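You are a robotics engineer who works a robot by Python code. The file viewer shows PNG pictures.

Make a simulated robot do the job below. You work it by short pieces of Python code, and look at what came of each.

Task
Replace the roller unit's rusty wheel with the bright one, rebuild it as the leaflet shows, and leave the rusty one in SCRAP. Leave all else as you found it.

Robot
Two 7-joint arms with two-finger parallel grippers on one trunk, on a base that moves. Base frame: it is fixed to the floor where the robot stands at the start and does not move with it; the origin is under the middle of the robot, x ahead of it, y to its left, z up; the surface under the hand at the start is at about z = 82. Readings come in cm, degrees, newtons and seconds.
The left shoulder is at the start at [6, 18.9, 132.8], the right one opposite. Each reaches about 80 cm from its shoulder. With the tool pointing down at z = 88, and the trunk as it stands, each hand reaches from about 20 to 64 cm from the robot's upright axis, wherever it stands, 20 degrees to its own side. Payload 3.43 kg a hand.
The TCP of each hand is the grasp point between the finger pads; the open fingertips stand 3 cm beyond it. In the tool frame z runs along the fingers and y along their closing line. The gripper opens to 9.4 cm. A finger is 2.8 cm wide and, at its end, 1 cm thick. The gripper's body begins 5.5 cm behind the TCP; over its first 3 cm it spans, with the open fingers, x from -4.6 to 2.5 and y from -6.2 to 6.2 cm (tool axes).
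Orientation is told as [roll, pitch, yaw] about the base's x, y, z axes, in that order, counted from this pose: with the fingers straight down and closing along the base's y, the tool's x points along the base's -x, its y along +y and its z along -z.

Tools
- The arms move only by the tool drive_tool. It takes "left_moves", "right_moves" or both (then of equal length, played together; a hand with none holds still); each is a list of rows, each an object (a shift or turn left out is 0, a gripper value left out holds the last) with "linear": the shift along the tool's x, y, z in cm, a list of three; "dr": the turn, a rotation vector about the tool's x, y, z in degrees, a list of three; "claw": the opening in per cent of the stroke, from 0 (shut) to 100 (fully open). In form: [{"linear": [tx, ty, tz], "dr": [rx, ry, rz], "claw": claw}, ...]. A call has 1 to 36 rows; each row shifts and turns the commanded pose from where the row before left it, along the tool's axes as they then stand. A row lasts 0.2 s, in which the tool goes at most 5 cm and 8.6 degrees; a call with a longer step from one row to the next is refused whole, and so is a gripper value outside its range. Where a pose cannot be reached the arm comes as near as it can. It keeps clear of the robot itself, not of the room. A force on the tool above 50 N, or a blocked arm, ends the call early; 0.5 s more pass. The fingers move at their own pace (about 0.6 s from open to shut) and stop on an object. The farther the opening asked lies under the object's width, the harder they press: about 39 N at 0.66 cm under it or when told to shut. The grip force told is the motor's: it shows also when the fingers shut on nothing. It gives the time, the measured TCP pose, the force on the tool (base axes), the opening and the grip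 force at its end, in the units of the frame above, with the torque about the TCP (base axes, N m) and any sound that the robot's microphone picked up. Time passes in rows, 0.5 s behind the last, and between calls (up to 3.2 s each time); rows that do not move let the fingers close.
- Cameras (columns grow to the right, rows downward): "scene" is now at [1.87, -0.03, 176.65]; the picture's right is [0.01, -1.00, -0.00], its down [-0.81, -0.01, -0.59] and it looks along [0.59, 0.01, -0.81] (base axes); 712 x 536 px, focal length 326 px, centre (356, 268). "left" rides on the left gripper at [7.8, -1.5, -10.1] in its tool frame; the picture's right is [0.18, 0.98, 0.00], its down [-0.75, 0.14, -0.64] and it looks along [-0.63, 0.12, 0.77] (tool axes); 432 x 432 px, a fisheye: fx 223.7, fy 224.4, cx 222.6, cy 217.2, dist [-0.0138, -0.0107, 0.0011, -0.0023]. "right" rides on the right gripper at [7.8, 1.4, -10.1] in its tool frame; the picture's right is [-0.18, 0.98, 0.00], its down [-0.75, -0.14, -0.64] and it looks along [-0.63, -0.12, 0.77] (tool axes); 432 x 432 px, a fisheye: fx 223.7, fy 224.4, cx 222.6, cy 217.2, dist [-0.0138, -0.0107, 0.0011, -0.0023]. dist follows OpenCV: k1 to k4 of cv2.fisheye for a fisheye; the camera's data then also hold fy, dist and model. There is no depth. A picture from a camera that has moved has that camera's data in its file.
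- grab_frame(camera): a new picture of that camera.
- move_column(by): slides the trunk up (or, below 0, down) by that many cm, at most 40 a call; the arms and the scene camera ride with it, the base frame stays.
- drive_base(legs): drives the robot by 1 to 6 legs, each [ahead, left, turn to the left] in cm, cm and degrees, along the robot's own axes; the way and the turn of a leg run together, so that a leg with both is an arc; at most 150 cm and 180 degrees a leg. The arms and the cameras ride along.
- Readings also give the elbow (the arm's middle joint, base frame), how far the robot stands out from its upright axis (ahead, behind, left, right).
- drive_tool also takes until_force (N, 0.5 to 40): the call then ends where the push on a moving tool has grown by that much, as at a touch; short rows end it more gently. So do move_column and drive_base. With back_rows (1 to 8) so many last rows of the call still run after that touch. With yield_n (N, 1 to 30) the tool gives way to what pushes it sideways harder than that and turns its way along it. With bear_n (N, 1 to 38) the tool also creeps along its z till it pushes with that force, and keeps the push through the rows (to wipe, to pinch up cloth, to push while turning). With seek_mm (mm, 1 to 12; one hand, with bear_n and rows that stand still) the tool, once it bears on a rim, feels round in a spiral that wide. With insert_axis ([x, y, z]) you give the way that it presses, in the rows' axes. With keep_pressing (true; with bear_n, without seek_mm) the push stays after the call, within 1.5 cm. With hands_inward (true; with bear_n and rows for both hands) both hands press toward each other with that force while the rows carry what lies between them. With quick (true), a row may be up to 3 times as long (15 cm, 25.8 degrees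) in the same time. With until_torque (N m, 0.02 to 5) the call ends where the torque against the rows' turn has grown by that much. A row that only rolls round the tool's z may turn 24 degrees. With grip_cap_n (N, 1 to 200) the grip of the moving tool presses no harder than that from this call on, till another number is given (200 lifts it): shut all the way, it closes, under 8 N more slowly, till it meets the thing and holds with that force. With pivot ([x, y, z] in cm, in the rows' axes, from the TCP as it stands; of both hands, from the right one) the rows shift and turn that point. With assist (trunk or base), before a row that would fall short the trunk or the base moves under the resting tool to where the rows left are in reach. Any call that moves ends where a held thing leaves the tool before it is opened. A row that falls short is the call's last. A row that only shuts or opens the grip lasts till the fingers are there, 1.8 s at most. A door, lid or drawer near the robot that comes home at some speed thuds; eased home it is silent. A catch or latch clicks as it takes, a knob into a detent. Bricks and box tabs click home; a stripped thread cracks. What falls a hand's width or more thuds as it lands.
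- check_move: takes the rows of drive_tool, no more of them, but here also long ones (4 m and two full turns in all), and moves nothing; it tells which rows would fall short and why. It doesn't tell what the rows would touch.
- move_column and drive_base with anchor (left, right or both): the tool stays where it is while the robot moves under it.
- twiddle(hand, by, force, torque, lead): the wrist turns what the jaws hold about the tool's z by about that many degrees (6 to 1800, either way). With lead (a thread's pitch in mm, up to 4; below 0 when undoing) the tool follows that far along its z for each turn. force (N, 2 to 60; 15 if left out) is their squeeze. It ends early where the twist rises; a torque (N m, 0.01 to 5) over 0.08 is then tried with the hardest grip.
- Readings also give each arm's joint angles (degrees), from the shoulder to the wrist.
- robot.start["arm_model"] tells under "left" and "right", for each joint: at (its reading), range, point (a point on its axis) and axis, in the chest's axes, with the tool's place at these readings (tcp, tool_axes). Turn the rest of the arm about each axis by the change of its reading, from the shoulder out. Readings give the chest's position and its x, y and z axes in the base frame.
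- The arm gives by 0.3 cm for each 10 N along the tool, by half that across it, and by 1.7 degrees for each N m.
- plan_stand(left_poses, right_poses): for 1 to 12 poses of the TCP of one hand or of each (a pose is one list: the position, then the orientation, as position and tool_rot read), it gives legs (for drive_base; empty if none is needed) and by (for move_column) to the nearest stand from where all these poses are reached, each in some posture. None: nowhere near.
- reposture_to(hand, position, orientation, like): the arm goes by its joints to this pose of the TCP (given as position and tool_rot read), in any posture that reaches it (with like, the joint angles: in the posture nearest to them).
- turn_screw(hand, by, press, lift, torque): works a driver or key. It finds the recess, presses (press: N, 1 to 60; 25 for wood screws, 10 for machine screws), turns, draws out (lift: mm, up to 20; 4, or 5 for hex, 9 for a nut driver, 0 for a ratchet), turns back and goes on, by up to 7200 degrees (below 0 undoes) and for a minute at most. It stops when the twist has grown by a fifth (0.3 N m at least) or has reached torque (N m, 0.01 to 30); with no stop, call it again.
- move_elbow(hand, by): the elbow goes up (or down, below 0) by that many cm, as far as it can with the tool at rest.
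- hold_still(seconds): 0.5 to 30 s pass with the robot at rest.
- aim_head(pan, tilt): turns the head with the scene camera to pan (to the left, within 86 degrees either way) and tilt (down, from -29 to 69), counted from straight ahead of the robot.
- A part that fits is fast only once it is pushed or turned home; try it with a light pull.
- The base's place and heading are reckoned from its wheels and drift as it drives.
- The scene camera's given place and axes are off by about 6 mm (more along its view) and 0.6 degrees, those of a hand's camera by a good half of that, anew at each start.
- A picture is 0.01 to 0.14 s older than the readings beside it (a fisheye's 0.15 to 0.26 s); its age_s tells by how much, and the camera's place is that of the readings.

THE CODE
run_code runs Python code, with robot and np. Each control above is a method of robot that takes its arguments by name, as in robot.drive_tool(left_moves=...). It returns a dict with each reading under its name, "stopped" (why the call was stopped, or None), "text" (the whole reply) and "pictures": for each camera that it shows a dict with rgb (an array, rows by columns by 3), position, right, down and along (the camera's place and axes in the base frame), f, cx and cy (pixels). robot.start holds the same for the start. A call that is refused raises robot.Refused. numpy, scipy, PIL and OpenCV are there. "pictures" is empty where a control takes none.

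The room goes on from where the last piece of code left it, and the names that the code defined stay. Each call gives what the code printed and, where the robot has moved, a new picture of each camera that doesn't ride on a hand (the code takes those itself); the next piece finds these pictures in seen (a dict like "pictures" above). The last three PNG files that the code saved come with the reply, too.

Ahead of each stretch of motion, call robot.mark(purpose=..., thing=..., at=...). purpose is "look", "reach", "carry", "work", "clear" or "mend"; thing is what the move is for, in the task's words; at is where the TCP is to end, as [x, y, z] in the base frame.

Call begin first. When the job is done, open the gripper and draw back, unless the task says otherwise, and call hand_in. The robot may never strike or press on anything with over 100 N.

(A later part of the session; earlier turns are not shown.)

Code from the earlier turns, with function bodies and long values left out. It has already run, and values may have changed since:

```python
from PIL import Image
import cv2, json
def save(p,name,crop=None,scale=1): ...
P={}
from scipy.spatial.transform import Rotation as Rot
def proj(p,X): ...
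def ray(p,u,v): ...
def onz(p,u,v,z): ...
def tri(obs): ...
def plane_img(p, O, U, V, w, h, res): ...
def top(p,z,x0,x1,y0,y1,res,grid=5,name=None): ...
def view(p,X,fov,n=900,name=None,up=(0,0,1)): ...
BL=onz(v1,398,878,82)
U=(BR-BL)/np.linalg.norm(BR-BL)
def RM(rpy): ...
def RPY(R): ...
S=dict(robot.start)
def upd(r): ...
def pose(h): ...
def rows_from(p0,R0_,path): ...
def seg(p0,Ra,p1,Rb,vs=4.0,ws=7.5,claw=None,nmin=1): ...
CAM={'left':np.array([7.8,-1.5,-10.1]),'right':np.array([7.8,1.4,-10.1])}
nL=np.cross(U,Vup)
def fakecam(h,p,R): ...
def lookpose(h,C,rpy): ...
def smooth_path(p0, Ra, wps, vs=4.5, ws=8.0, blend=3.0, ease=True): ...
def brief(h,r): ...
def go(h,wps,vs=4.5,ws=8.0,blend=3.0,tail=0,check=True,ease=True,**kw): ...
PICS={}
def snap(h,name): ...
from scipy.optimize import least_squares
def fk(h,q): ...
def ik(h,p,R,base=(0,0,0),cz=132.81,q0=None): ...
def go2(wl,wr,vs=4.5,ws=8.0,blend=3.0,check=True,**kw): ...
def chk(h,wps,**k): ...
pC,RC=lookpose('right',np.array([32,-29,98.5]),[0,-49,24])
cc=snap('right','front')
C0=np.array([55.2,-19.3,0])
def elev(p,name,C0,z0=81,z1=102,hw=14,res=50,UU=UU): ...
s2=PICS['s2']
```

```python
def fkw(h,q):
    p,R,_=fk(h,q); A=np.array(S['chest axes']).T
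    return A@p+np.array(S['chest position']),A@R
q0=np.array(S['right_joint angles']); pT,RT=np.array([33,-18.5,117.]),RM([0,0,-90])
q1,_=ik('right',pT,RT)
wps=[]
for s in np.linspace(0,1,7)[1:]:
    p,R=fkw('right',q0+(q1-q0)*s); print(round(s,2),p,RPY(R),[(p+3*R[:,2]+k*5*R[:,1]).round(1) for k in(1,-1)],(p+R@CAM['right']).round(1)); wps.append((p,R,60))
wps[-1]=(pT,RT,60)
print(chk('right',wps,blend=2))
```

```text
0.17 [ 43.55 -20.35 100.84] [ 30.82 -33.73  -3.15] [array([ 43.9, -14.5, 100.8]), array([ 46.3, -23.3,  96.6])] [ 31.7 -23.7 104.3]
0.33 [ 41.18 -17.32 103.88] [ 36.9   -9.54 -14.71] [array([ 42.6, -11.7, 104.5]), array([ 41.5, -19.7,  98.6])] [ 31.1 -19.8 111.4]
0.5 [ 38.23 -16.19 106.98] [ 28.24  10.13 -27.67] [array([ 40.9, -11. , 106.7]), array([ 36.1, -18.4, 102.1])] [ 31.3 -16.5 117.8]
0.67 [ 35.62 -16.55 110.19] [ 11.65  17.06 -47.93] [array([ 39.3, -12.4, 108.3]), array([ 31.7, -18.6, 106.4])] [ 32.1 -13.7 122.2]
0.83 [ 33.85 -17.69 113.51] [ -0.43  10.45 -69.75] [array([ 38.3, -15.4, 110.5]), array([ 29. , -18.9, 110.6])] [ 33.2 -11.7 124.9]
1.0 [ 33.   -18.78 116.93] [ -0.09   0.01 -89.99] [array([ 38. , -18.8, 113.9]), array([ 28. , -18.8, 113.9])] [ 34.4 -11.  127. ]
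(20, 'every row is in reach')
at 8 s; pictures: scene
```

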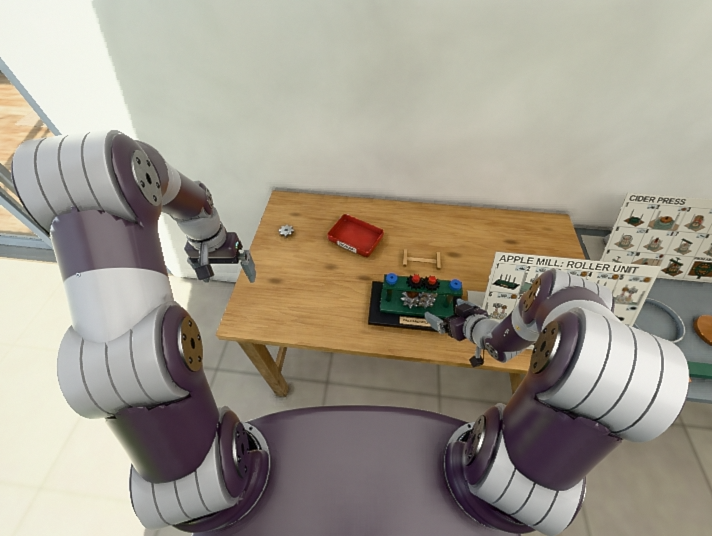

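```python
robot.mark(purpose='reach',thing='right red cap',at=[55,-21.6,107])
r=go('right',wps,blend=2)
print(S['right_joint angles'],S['stands out'])
r=upd(robot.drive_base(legs=[[24,1.3,-6]])); print(r['text'])
```

```text
right t 13.5 pos [32.97, -18.54, 117.01] rot [0.1, 0.3, -89.8] F [-0.6, 0.0, -0.2] T [0.02, 0.03, -0.02] gap 5.61 gf 0.1 stop None
   > right joints allow a turn about the tool's z of: [80.0, -260.0]
[-0.3, 16.9, 4.6, 137.2, 1.0, 21.3, 89.0] [49.9, 23.0, 35.5, 25.4]
t: 16.0
left_position: [71.95, 24.64, 116.85]
left_tool_rot: [-0.1, 0.2, -6.1]
left_ft_force: [0.3, 0.6, -0.7]
left_torque: [0.02, 0.02, 0.03]
left_finger_gap: 9.42
left_gripper_force: 0.0
left_joint angles: [15.0, 29.3, 10.7, 102.0, -0.1, 38.1, -15.0]
left_elbow: [52.7, 21.63, 156.71]
right_position: [55.03, -21.86, 117.08]
right_tool_rot: [-0.2, 0.2, -95.6]
right_ft_force: [0.1, -0.1, -0.1]
right_torque: [-0.01, 0.01, 0.03]
right_finger_gap: 5.61
right_gripper_force: 0.1
right_joint angles: [-0.2, 16.8, 4.6, 137.3, 1.0, 21.2, 89.0]
right_elbow: [41.65, -20.77, 161.83]
trunk travel left (down, up): [-90.1, 8.9]
robot x, y, heading: [24.11, 0.09, -6.1]
stands out: [49.9, 25.5, 35.5, 25.4]
chest position: [24.47, 0.15, 132.85]
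chest axes: [[0.9944, -0.1055, -0.0021], [0.1055, 0.9944, -0.0003], [0.0021, 0.0001, 1.0]]
head pan, tilt: [0.5, 54.0]
at 16 s; pictures: scene
```

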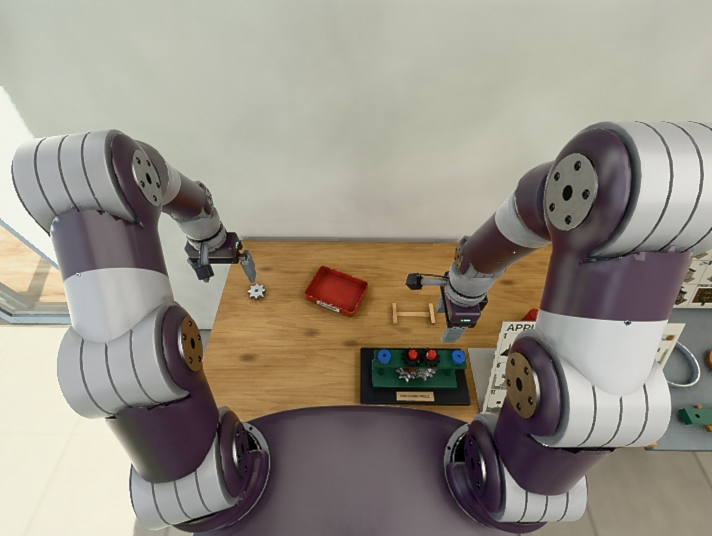

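```python
PICS['s3']=seen['scene']
r1=snap('right','r117'); l1=snap('left','l117')
r=upd(robot.move_column(by=-10)); brief('right',r); brief('left',r); print(r['chest position'])
r2=snap('right','r107'); l2=snap('left','l107'); s4=snap('scene','s4')
save(r1,'a.png',None,2); save(r2,'b.png',None,2); save(l2,'c.png',None,2)
```

```text
right t 17.8 pos [54.81, -21.83, 107.16] rot [0.0, 0.4, -95.7] F [-0.1, 0.0, 0.4] T [-0.01, -0.03, 0.0] gap 5.61 gf 0.1 stop None
left t 17.8 pos [71.82, 24.52, 107.03] rot [-0.1, 0.1, -6.1] F [0.2, -0.8, -0.1] T [-0.02, 0.0, 0.01] gap 9.42 gf 0.1 stop None
[24.26, 0.11, 122.98]
at 18 s; pictures: scene, a.png, b.png, c.png
```

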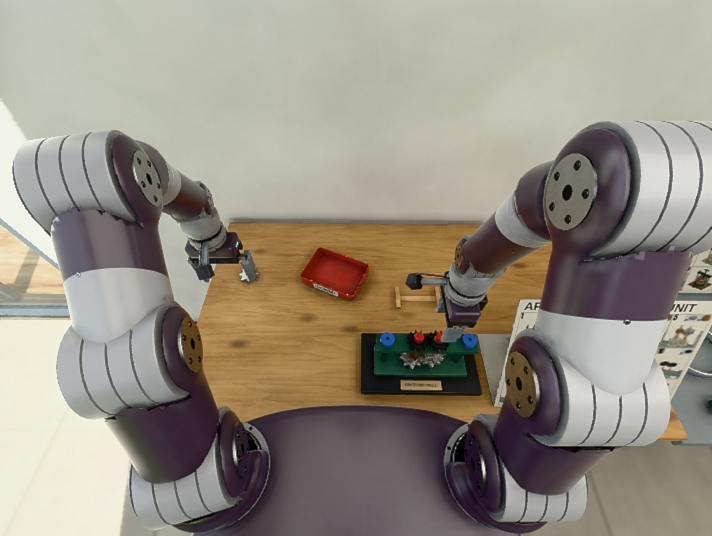

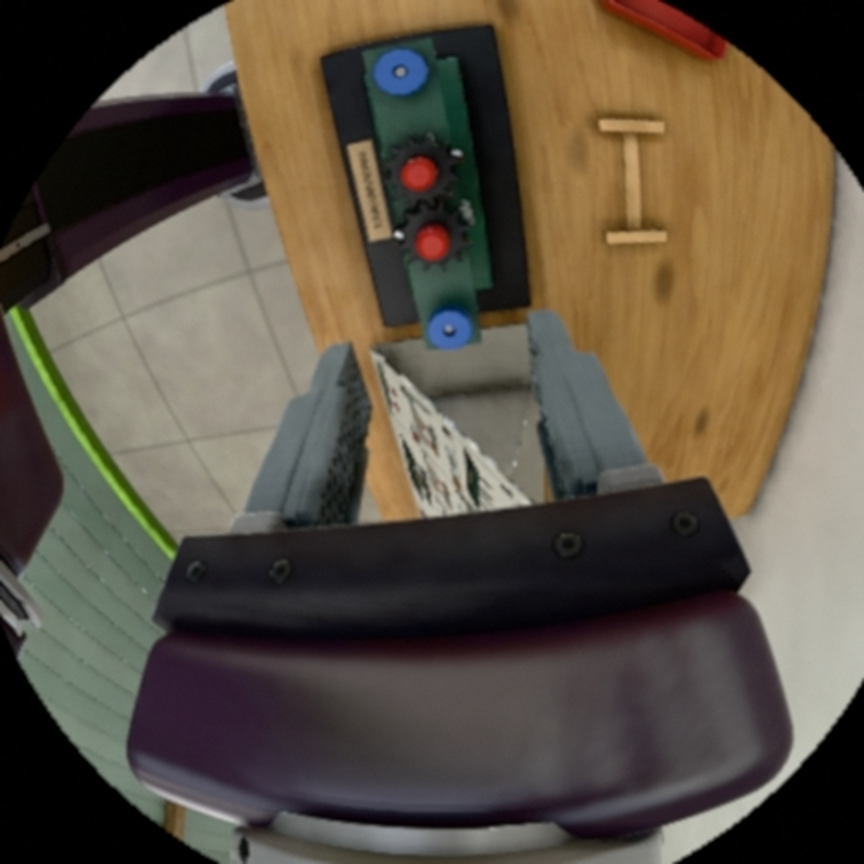

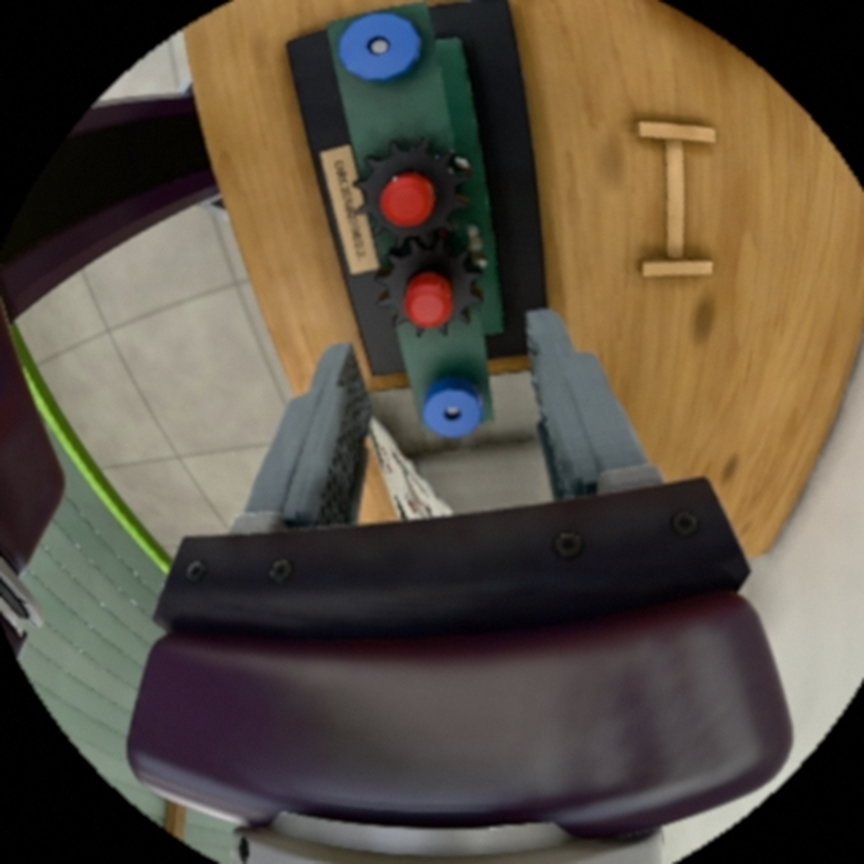

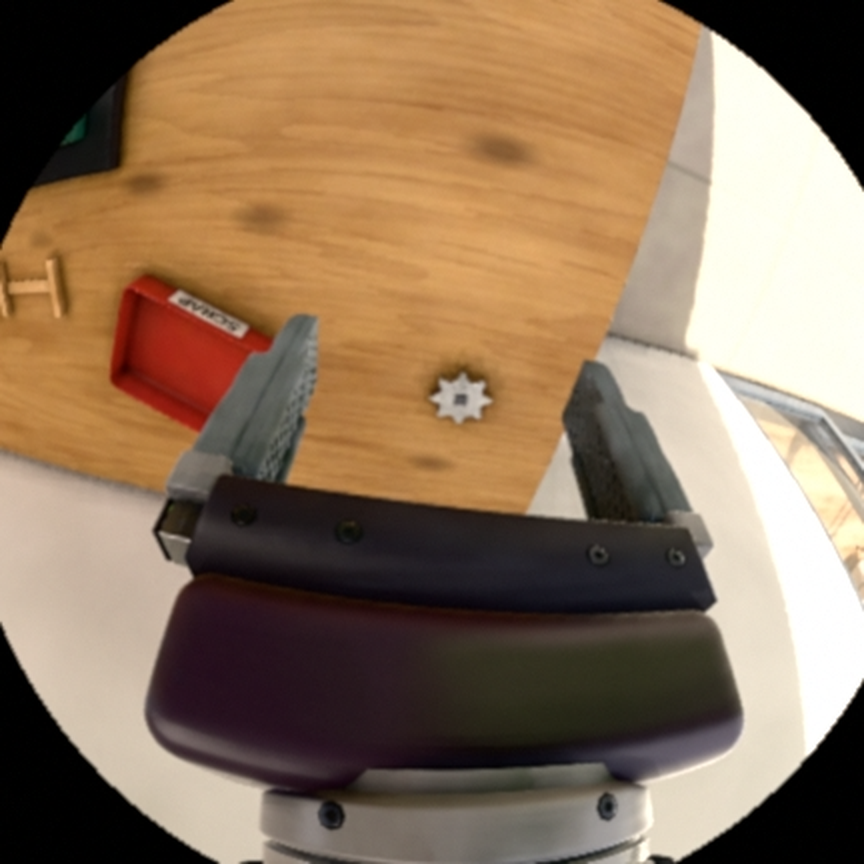

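```python
top(r2,97.4,49,61,-33,-6,50,grid=1,name='a.png')
top(r1,97.4,49,61,-33,-6,50,grid=1,name='b.png')
top(l2,83.6,81,94,21,35,60,grid=1,name='c.png');
```

```text
at 18 s; pictures: a.png, b.png, c.png
```

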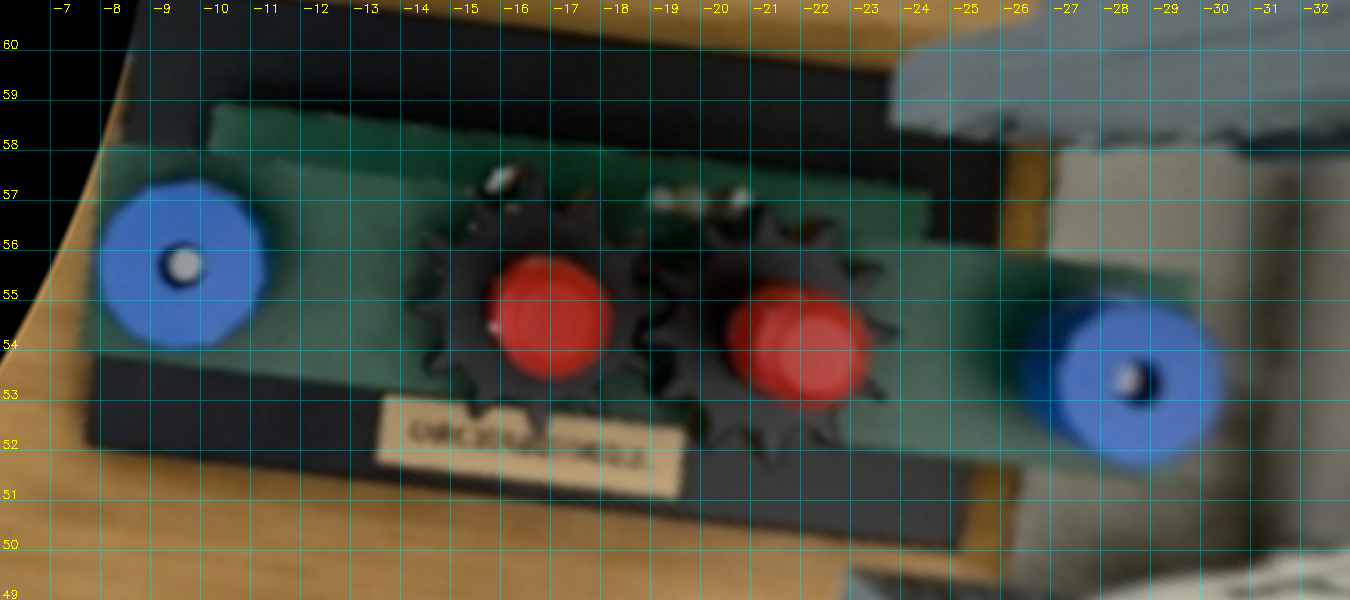

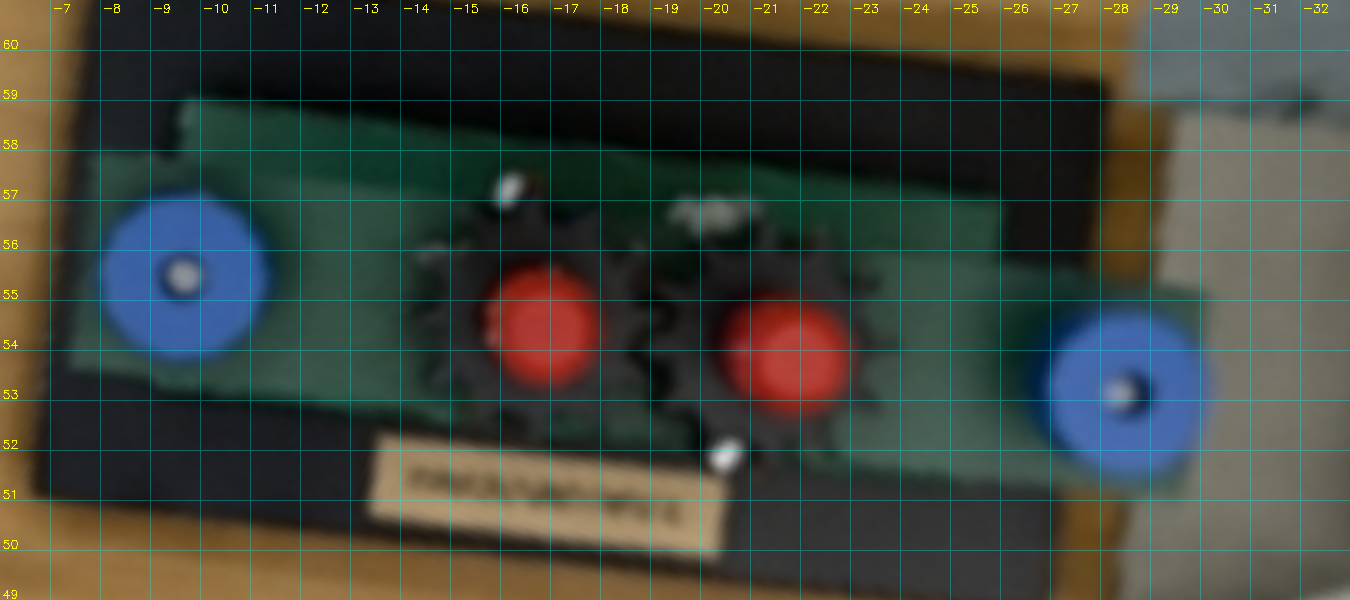

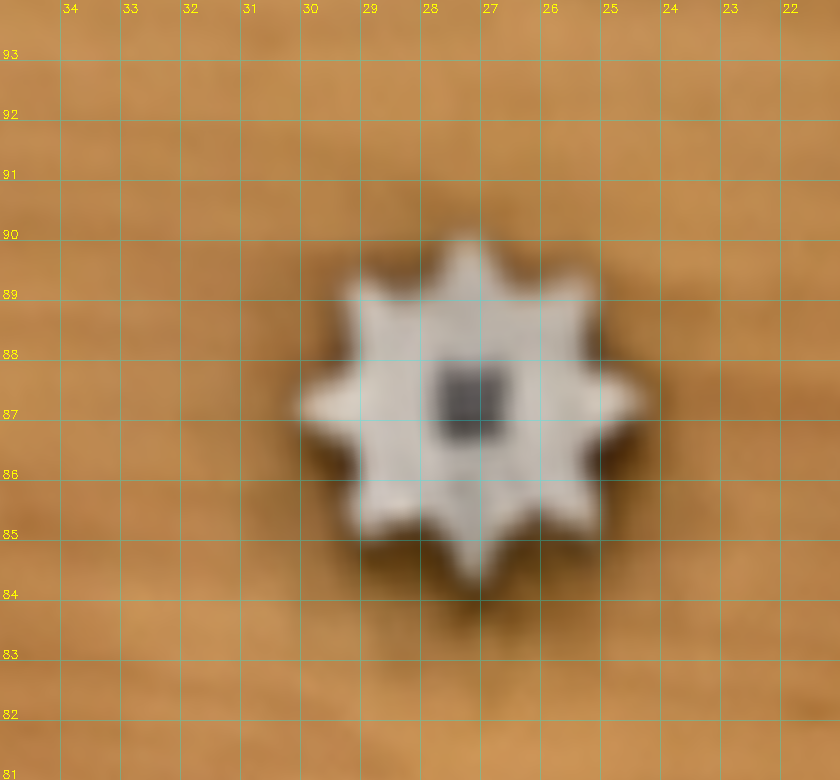

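```python
def camR(p): return np.array([p['right'],p['down'],p['along']]).T
pp,RR=pose('right')
print(RR.T@(r2['position']-pp),(RR.T@camR(r2)).round(4).tolist())
p0,Rr=np.array(robot.start['right_position']),RM(robot.start['right_tool_rot'])
print(Rr.T@(P['right']['position']-p0),(Rr.T@camR(P['right'])).round(4).tolist())
print(r1['position'],r2['position'])
g=robot.grab_frame(camera='right'); print(g['text'])
print(fkw('right',S['right_joint angles'])[0],RPY(fkw('right',S['right_joint angles'])[1]))
view(s4,[55,-21.8,106],16,800,'a.png')
save(r2,'b.png',(120,130,340,280),6)
view(PICS['s3'],[72,24.6,116],16,800,'c.png');
```

```text
[  7.8    1.68 -10.19] [[-0.184, -0.7535, -0.6312], [0.9829, -0.1407, -0.1186], [0.0006, -0.6424, 0.7664]]
[  7.81   1.57 -10.12] [[-0.1834, -0.7524, -0.6327], [0.983, -0.1437, -0.1141], [-0.0051, -0.6429, 0.766]]
[ 57.15 -14.38 127.36] [ 57.25 -14.31 117.4 ]
taken
[ 54.68 -21.82 107.25] [  0.02   0.32 -95.7 ]
at 18 s; pictures: a.png, b.png, c.png
```

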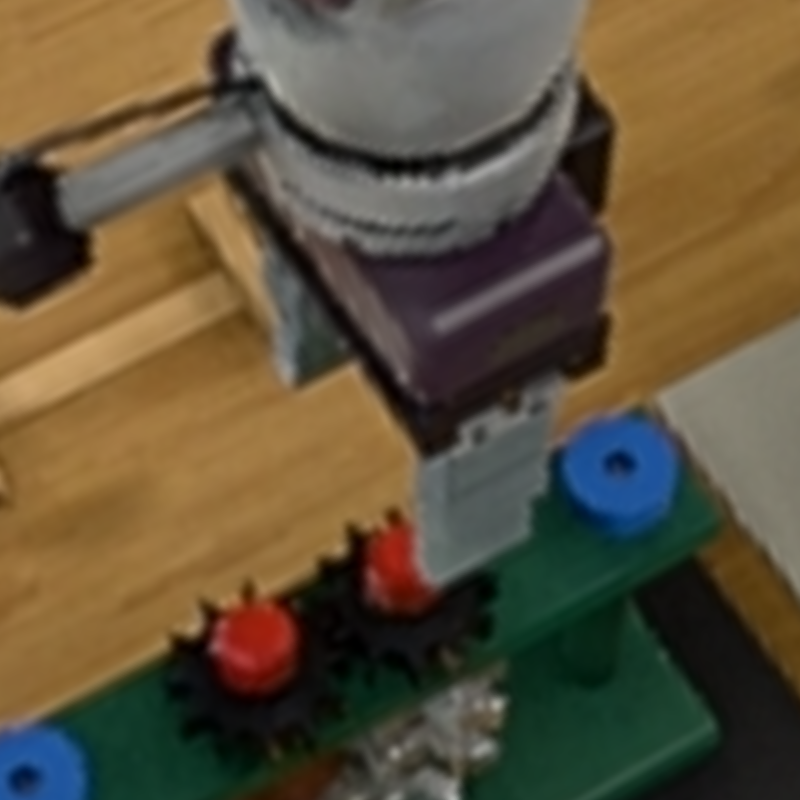

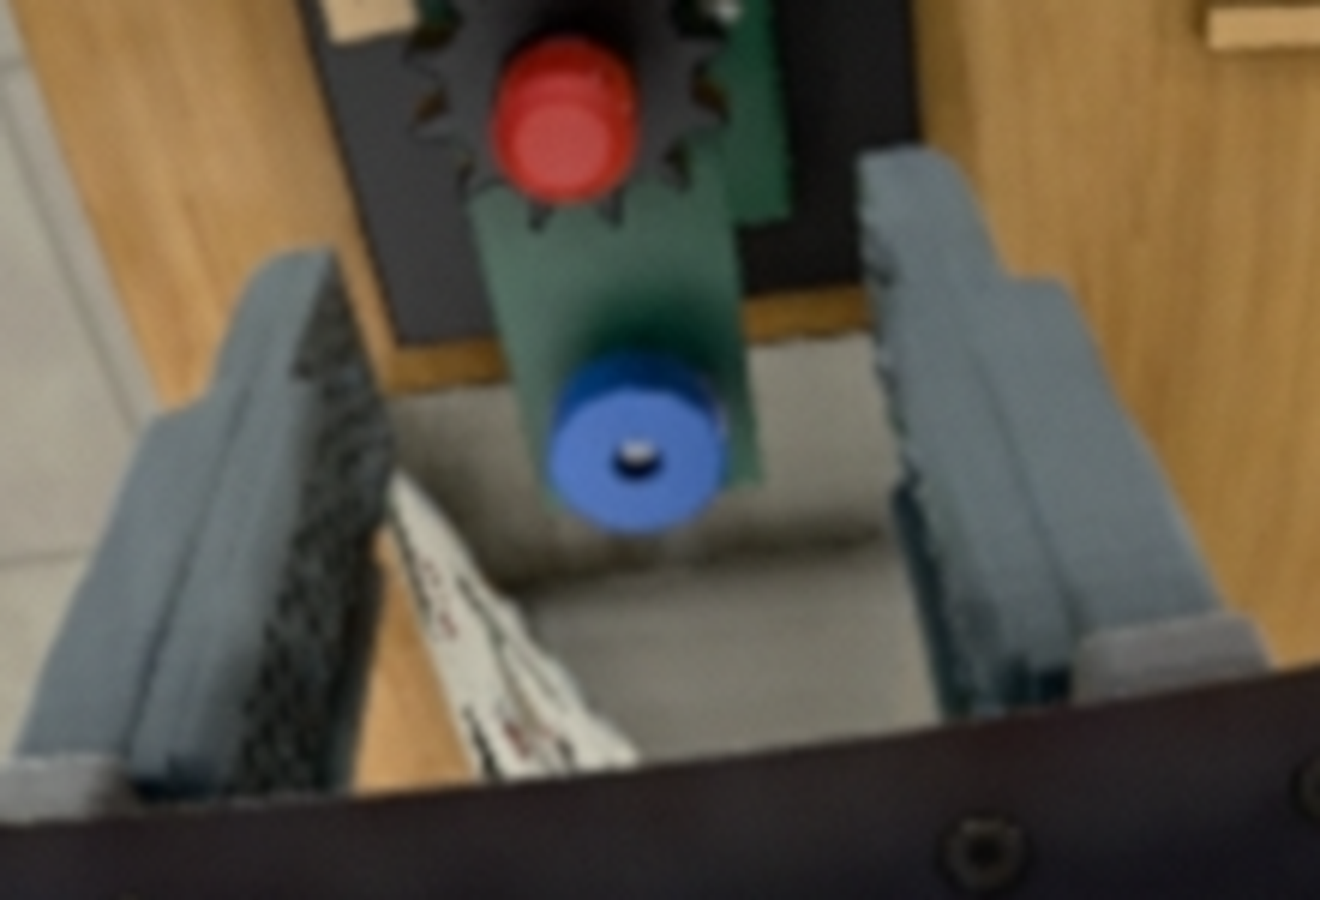

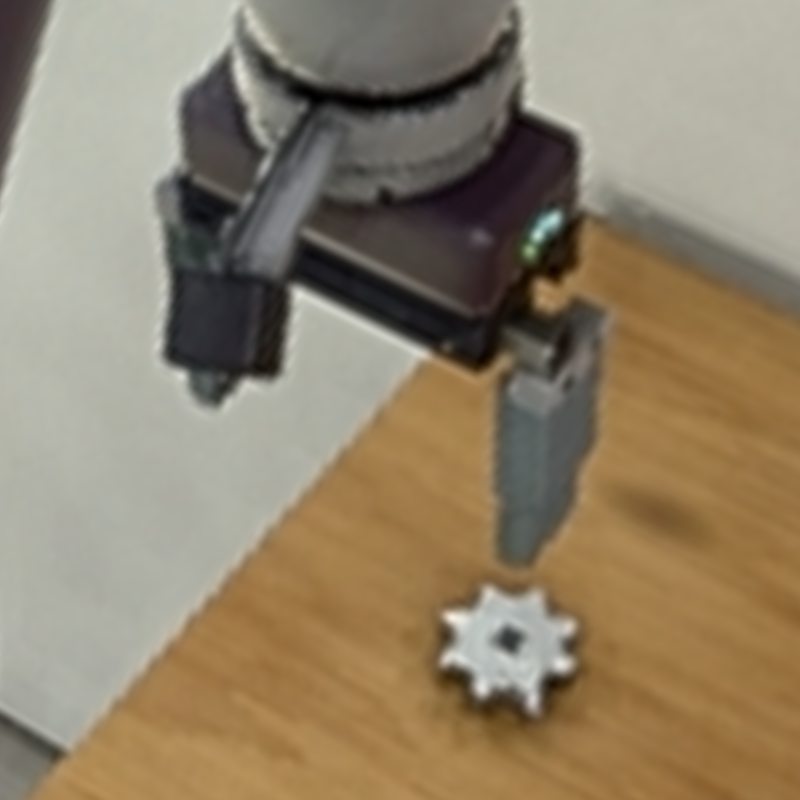

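```python
data=[(P['right'],robot.start['right_position'],robot.start['right_tool_rot']),(PICS['leafA'],[43.3,-58.43,107.64],[0,-50.3,-5.8]),(PICS['leafB'],[40.48,-54.69,100.06],[0,-35.7,-6.1]),(PICS['front'],[44.3,-25.13,97.72],[-0.2,-49,23.8]),(r1,[55.03,-21.86,117.08],[-0.2,0.2,-95.6]),(r2,[54.81,-21.83,107.16],[0,0.4,-95.7])]
Ms=[];ts=[]
for p,pp,rr in data:
    R=RM(rr); Ms.append(R.T@camR(p)); ts.append(R.T@(p['position']-np.array(pp)))
Mm=Rot.from_matrix(Ms).mean()
for M,t in zip(Ms,ts): print(t,(Rot.from_matrix(M)*Mm.inv()).as_rotvec(degrees=True))
print(np.mean(ts,0),Mm.as_matrix().round(4).tolist())
dl=[(P['left'],robot.start['left_position'],robot.start['left_tool_rot']),(PICS['l1'],[44.8,29.2,117.01],[0.1,0.1,0]),(l1,[71.95,24.64,116.85],[-0.1,0.2,-6.1]),(l2,[71.82,24.52,107.03],[-0.1,0.1,-6.1])]
Ml=[];tl_=[]
for p,pp,rr in dl:
    R=RM(rr); Ml.append(R.T@camR(p)); tl_.append(R.T@(p['position']-np.array(pp)))
Mlm=Rot.from_matrix(Ml).mean()
for M,t in zip(Ml,tl_): print(t,(Rot.from_matrix(M)*Mlm.inv()).as_rotvec(degrees=True))
print(np.mean(tl_,0),Mlm.as_matrix().round(4).tolist())
def toolcam(h,p,t=None,M=None):
    c=dict(p); M=MOUNT[h][1] if M is None else M; c['position']=MOUNT[h][0] if t is None else t
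    c['right'],c['down'],c['along']=M[:,0],M[:,1],M[:,2]; return c
MOUNT={'right':(np.array([7.8,1.44,-10.1]),Mm.as_matrix()),'left':(np.array([7.8,-1.46,-10.1]),Mlm.as_matrix())}
def overlay(h,p,gap,name,crop=(120,130,340,280),sc=6):
    c=toolcam(h,p); im=np.array(Image.fromarray(p['rgb']).crop(crop).resize(((crop[2]-crop[0])*sc,(crop[3]-crop[1])*sc),Image.BICUBIC))
    for s in(1,-1):
        pts=[[1.4,s*gap/2,-2],[1.4,s*gap/2,3],[-1.4,s*gap/2,3],[-1.4,s*gap/2,-2]]
        for A,B in list(zip(pts[:-1],pts[1:]))+[([1.4,s*gap/2,3],[1.4,s*(gap/2+1),3])]:
            q=(proj(c,np.linspace(A,B,10))+0.5-crop[:2])*sc
            cv2.polylines(im,[q.round().astype(np.int32)],False,(255,255,0),1)
    Image.fromarray(im).save(name)
overlay('right',r2,5.61,'a.png'); overlay('right',PICS['front'],9.41,'b.png',(110,130,350,280),5); overlay('left',l2,9.42,'c.png',(90,130,340,280),5)
```

```text
[  7.81   1.57 -10.12] [-0.22 -0.14 -0.05]
[  7.65   1.48 -10.24] [0.1  0.08 0.02]
[  7.85   1.52 -10.03] [ 0.01 -0.09 -0.02]
[  7.64   1.55 -10.15] [-0.   -0.01 -0.05]
[  7.69   1.34 -10.26] [0.03 0.2  0.11]
[  7.8    1.68 -10.19] [ 0.09 -0.04 -0.01]
[  7.74   1.52 -10.16] [[-0.1843, -0.7538, -0.6307], [0.9829, -0.1418, -0.1176], [-0.0008, -0.6416, 0.7671]]
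[  7.85  -1.38 -10.12] [ 0.03 -0.12  0.02]
[  7.77  -1.5  -10.06] [ 0.14  0.05 -0.03]
[  7.82  -1.65 -10.11] [-0.08  0.    0.02]
[ 7.9  -1.5  -9.98] [-0.09  0.06 -0.01]
[  7.83  -1.51 -10.07] [[0.1844, -0.7535, -0.6311], [0.9828, 0.1402, 0.1198], [-0.0018, -0.6424, 0.7664]]
at 18 s; pictures: a.png, b.png, c.png
```

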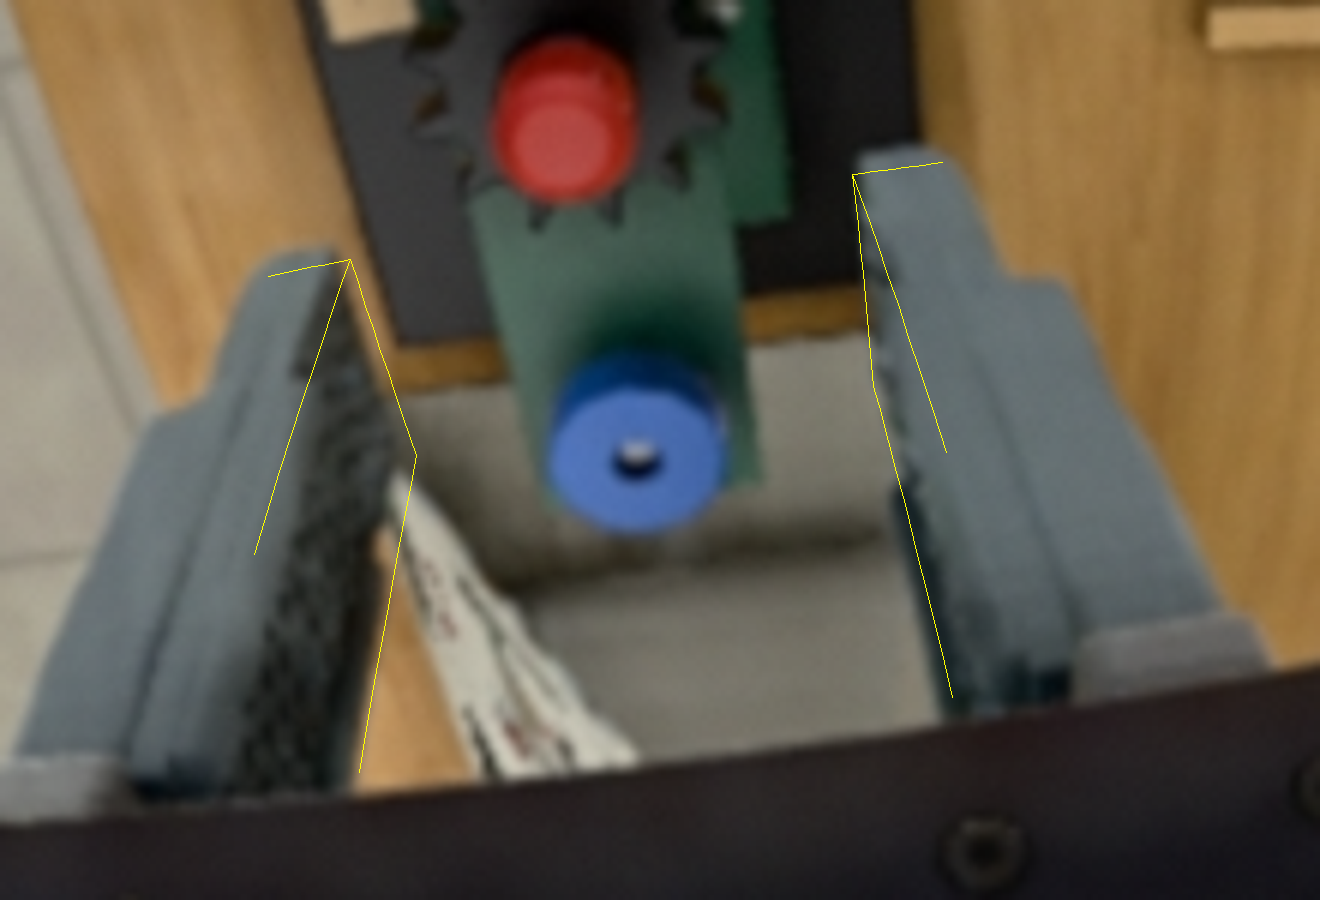

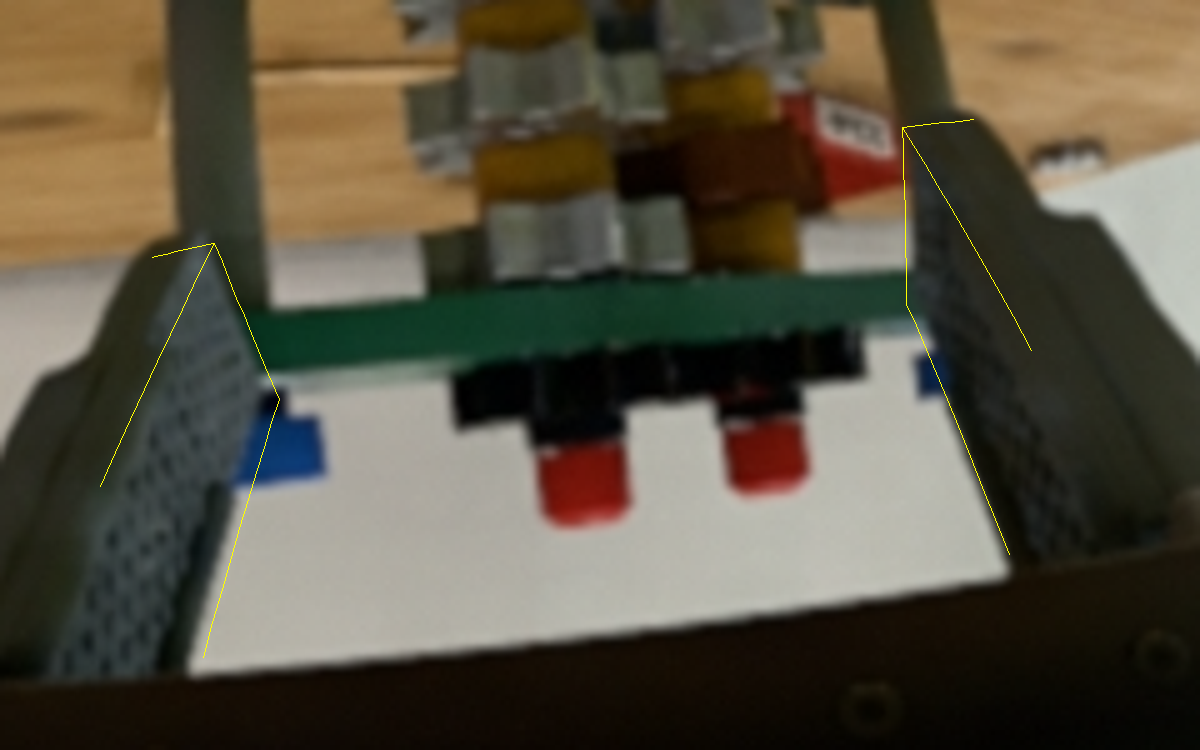

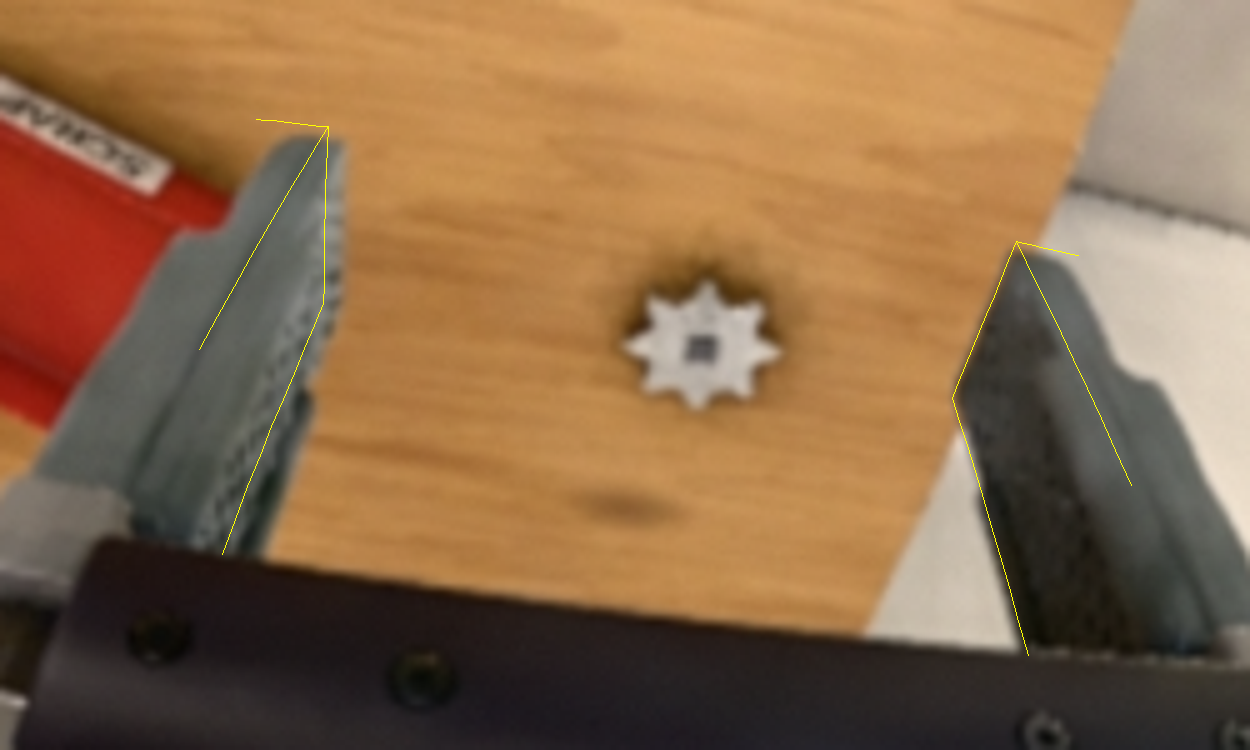

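```python
Mn=(Mm.as_matrix()+np.diag([1,-1,1])@Mlm.as_matrix()@np.diag([-1,1,1]))/2
Mn=Rot.from_matrix(Mn).as_matrix()
NOM={'right':(np.array([7.8,1.46,-10.12]),Mn),'left':(np.array([7.8,-1.46,-10.12]),np.diag([1,-1,1])@Mn@np.diag([-1,1,1]))}
def px(u,v,crop,sc): return np.array([u/sc+crop[0]-0.5,v/sc+crop[1]-0.5])
OBS={'right':[([1.4,-5.61/2,3],px(333,248,(120,130),6)),([1.4,5.61/2,3],px(860,150,(120,130),6)),([-1.4,-5.61/2,3],px(392,445,(120,130),6)),
      ([1.4,-4.705,3],px(205,235,(110,130),5)),([1.4,4.705,3],px(905,112,(110,130),5)),([-1.4,-4.705,3],px(262,392,(110,130),5))],
     'left':[([1.4,-4.71,3],px(343,142,(90,130),5)),([1.4,4.71,3],px(1015,245,(90,130),5)),([-1.4,4.71,3],px(955,402,(90,130),5))]}
for h in OBS:
    def f(x):
        c=toolcam(h,P[h],NOM[h][0]+x[:3],Rot.from_rotvec(np.radians(x[3:6])).as_matrix()@NOM[h][1])
        return np.r_[np.concatenate([(proj(c,X)-o)/0.8 for X,o in OBS[h]]),x[:3]/0.22,x[3:6]/0.25]
    s=least_squares(f,np.zeros(6)); print(h,s.x,s.fun[:-6])
    MOUNT[h]=(NOM[h][0]+s.x[:3],Rot.from_rotvec(np.radians(s.x[3:6])).as_matrix()@NOM[h][1])
def campose(h,p):
    R=camR(p)@NOM[h][1].T; R=Rot.from_matrix(R).as_matrix(); return p['position']-R@NOM[h][0],R
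def fixcam(h,p,pp,R):
    c=dict(p); c['position']=pp+R@MOUNT[h][0]; M=R@MOUNT[h][1]; c['right'],c['down'],c['along']=M[:,0],M[:,1],M[:,2]; c['tool']=(pp,R); return c
def avgpose(L,w):
    w=np.array(w,float); return sum(a[0]*k for a,k in zip(L,w))/w.sum(), Rot.from_matrix([a[1] for a in L]).mean(weights=w).as_matrix()
e1=avgpose([campose('right',r1),(np.array([55.03,-21.86,117.08]),RM([-0.2,0.2,-95.6]))],[1,1])
e2=avgpose([campose('right',r2),pose('right')],[1,1])
print(campose('right',r1)[0],RPY(campose('right',r1)[1]),campose('right',r2)[0],RPY(campose('right',r2)[1]))
c1=fixcam('right',r1,*e1); c2=fixcam('right',r2,*e2)
top(c2,98.1,49,61,-33,-6,50,grid=1,name='a.png')
top(c2,99.9,50,59,-26,-13,80,grid=1,name='b.png')
top(c1,98.1,49,61,-33,-6,50,grid=1,name='c.png');
```

```text
right [-0.34 -0.    0.32 -0.06 -0.05 -0.04] [ 0.32 -0.8  -1.81  1.26  2.41  0.38 -1.56 -0.87  0.04 -0.03  0.85  0.12]
left [ 0.21 -0.12 -0.18 -0.06  0.04  0.18] [-0.41 -1.08  0.44  0.98 -0.22  0.03]
[ 54.9  -21.92 117.19] [ -0.15   0.41 -95.71] [ 55.03 -21.86 107.23] [ -0.01   0.37 -95.68]
at 18 s; pictures: a.png, b.png, c.png
```

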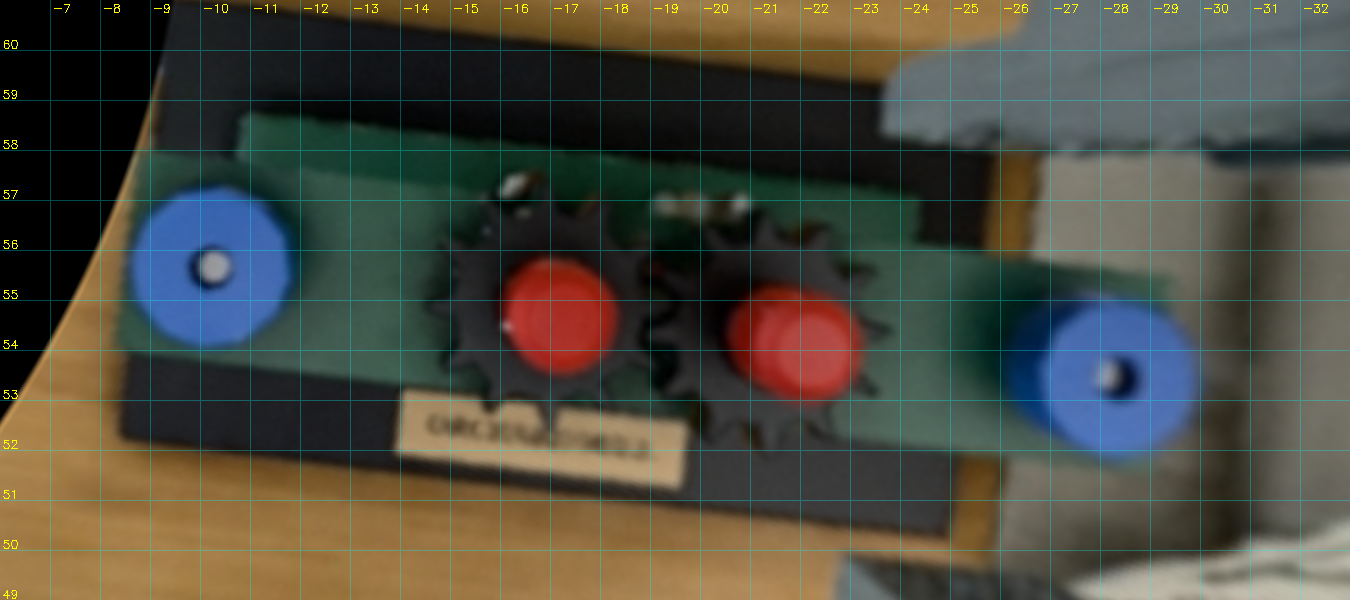

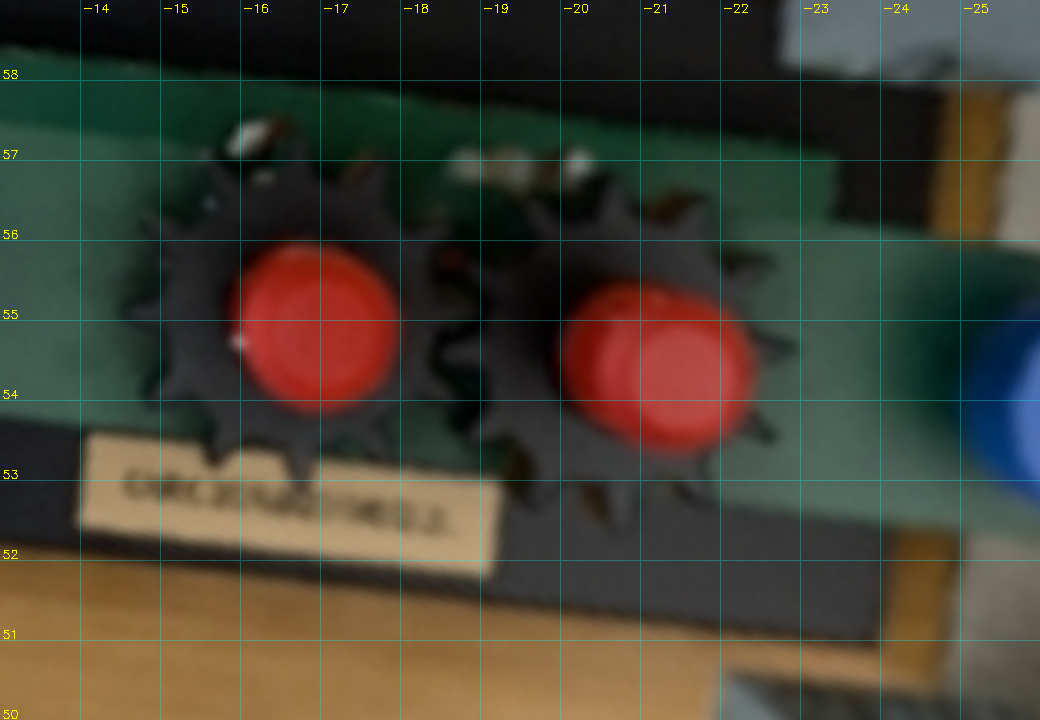

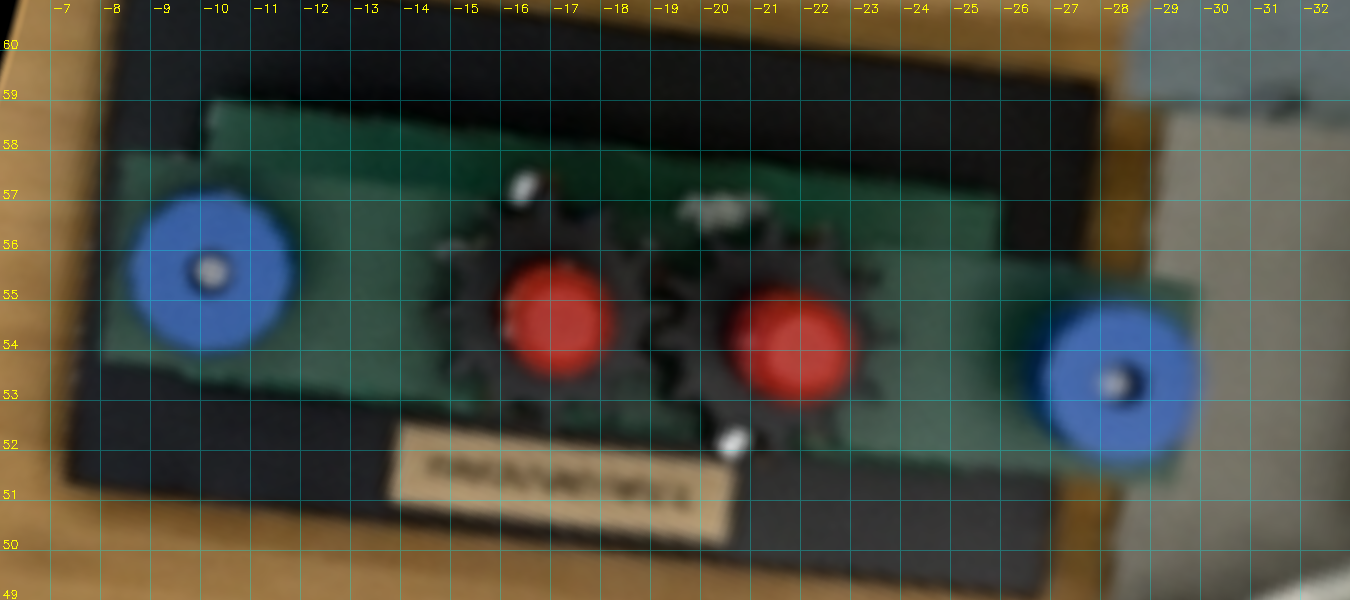

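```python
EST={}; LAST={}; LOG=[]
def rd(h): return np.array(S[h+'_position'],float),RM(S[h+'_tool_rot'])
def observe(h,pred=None,w=2.0,name=None):
    p=robot.grab_frame(camera=h)['pictures'][h]
    L=[rd(h),campose(h,p)]; W=[1,1]
    m=avgpose(L,W)
    if pred is not None and np.linalg.norm(m[0]-pred[0])<0.35: L.append(pred); W.append(w)
    EST[h]=avgpose(L,W); LAST[h]=fixcam(h,p,*EST[h])
    if name: PICS[name]=LAST[h]
    LOG.append((h,S['t'],None if pred is None else pred[0].copy(),rd(h)[0],campose(h,p)[0]))
    print('   est',EST[h][0],RPY(EST[h][1]),'meas-pred',None if pred is None else m[0]-pred[0])
    return LAST[h]
def pose(h): return EST[h]
EST['right']=avgpose([e2,(e1[0]-[0,0,10],e1[1])],[2,1]); EST['right']=(np.array([EST['right'][0][0],EST['right'][0][1],e2[0][2]]),EST['right'][1])
EST['left']=avgpose([rd('left'),campose('left',l2)],[1,1]); PICS['l107']=fixcam('left',l2,*EST['left']); PICS['r107']=c2; PICS['r117']=c1
def brief(h,r):
    print(h,'t',r.get('t'),'pos',r[h+'_position'],'rot',r[h+'_tool_rot'],'F',r[h+'_ft_force'],'T',r[h+'_torque'],'gap',r[h+'_finger_gap'],'gf',r[h+'_gripper_force'],'stop',r['stopped'])
    known=('t:','left_p','left_t','left_f','left_g','left_j','left_e','right_p','right_t','right_f','right_g','right_j','right_e','trunk','robot x','stands out','chest','head pan','left joints','right joints')
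    for l in r['text'].split('\n'):
        if not l.startswith(known) and l.strip(): print('   >',l)
def go(h,wps,vs=4.5,ws=8.0,blend=3.0,tail=0,check=True,ease=True,name=None,**kw):
    p0,Ra=pose(h); path=smooth_path(p0,Ra,wps,vs,ws,blend,ease)
    rows=rows_from(p0,Ra,path)+[{'linear':[0,0,0]}]*tail
    if check:
        t=robot.check_move(**{h+'_moves':rows})['text']
        if 'every row is in reach' not in t: print('CHECK:',t); raise RuntimeError('not in reach')
    r=upd(robot.drive_tool(**{h+'_moves':rows},**kw)); brief(h,r)
    free=r['stopped'] is None and not any(k in kw for k in('yield_n','bear_n')) and np.linalg.norm(r[h+'_ft_force'])<4
    observe(h,(path[-1][0],path[-1][1]) if free else None,name=name); return r
def rows(h,rr,name=None,same=False,**kw):
    r=upd(robot.drive_tool(**{h+'_moves':rr},**kw)); brief(h,r); observe(h,EST[h] if same else None,name=name); return r
def pct(g): return float(np.clip(100*g/9.4,0,100))
def mark(p,t,at): robot.mark(purpose=p,thing=t,at=[round(float(x),2) for x in at])
YAW=-6.9; CU=np.array([54.55,-19.27,0]); eu=np.array([-np.sin(np.radians(YAW)),np.cos(np.radians(YAW)),0]); en=np.array([np.cos(np.radians(YAW)),np.sin(np.radians(YAW)),0])
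def W(u,n,z): return CU+u*eu+n*en+[0,0,z]
RD=RM([0,0,YAW-90]); Z=np.array([0,0,1.])
print(W(2.27,0,0),W(-2.27,0,0),W(9.15,0,0),W(-9.15,0,0))
G={}
G['capR']=W(-2.27,0,101.55)
mark('reach','right red cap',G['capR'])
r=go('right',[(G['capR']+2.5*Z,RD,pct(4.2),2.5),(G['capR'],RD,None,1.3)],name='capR_pre')
def zoom(p,name,crop=(130,110,330,270),sc=5): save(p,name,crop,sc)
zoom(LAST['right'],'a.png'); top(LAST['right'],99.9,50,59,-26,-13,80,grid=1,name='b.png');
```

```text
[ 54.82 -17.02   0.  ] [ 54.28 -21.52   0.  ] [ 55.65 -10.19   0.  ] [ 53.45 -28.35   0.  ]
right t 19.1 pos [54.15, -21.49, 101.48] rot [-0.4, -0.2, -97.0] F [-0.6, 0.1, -0.5] T [0.01, 0.03, 0.01] gap 4.2 gf 0.0 stop None
   est [ 54.23 -21.48 101.51] [ -0.17  -0.09 -96.95] meas-pred [-0.1   0.1  -0.08]
at 19 s; pictures: scene, a.png, b.png
```

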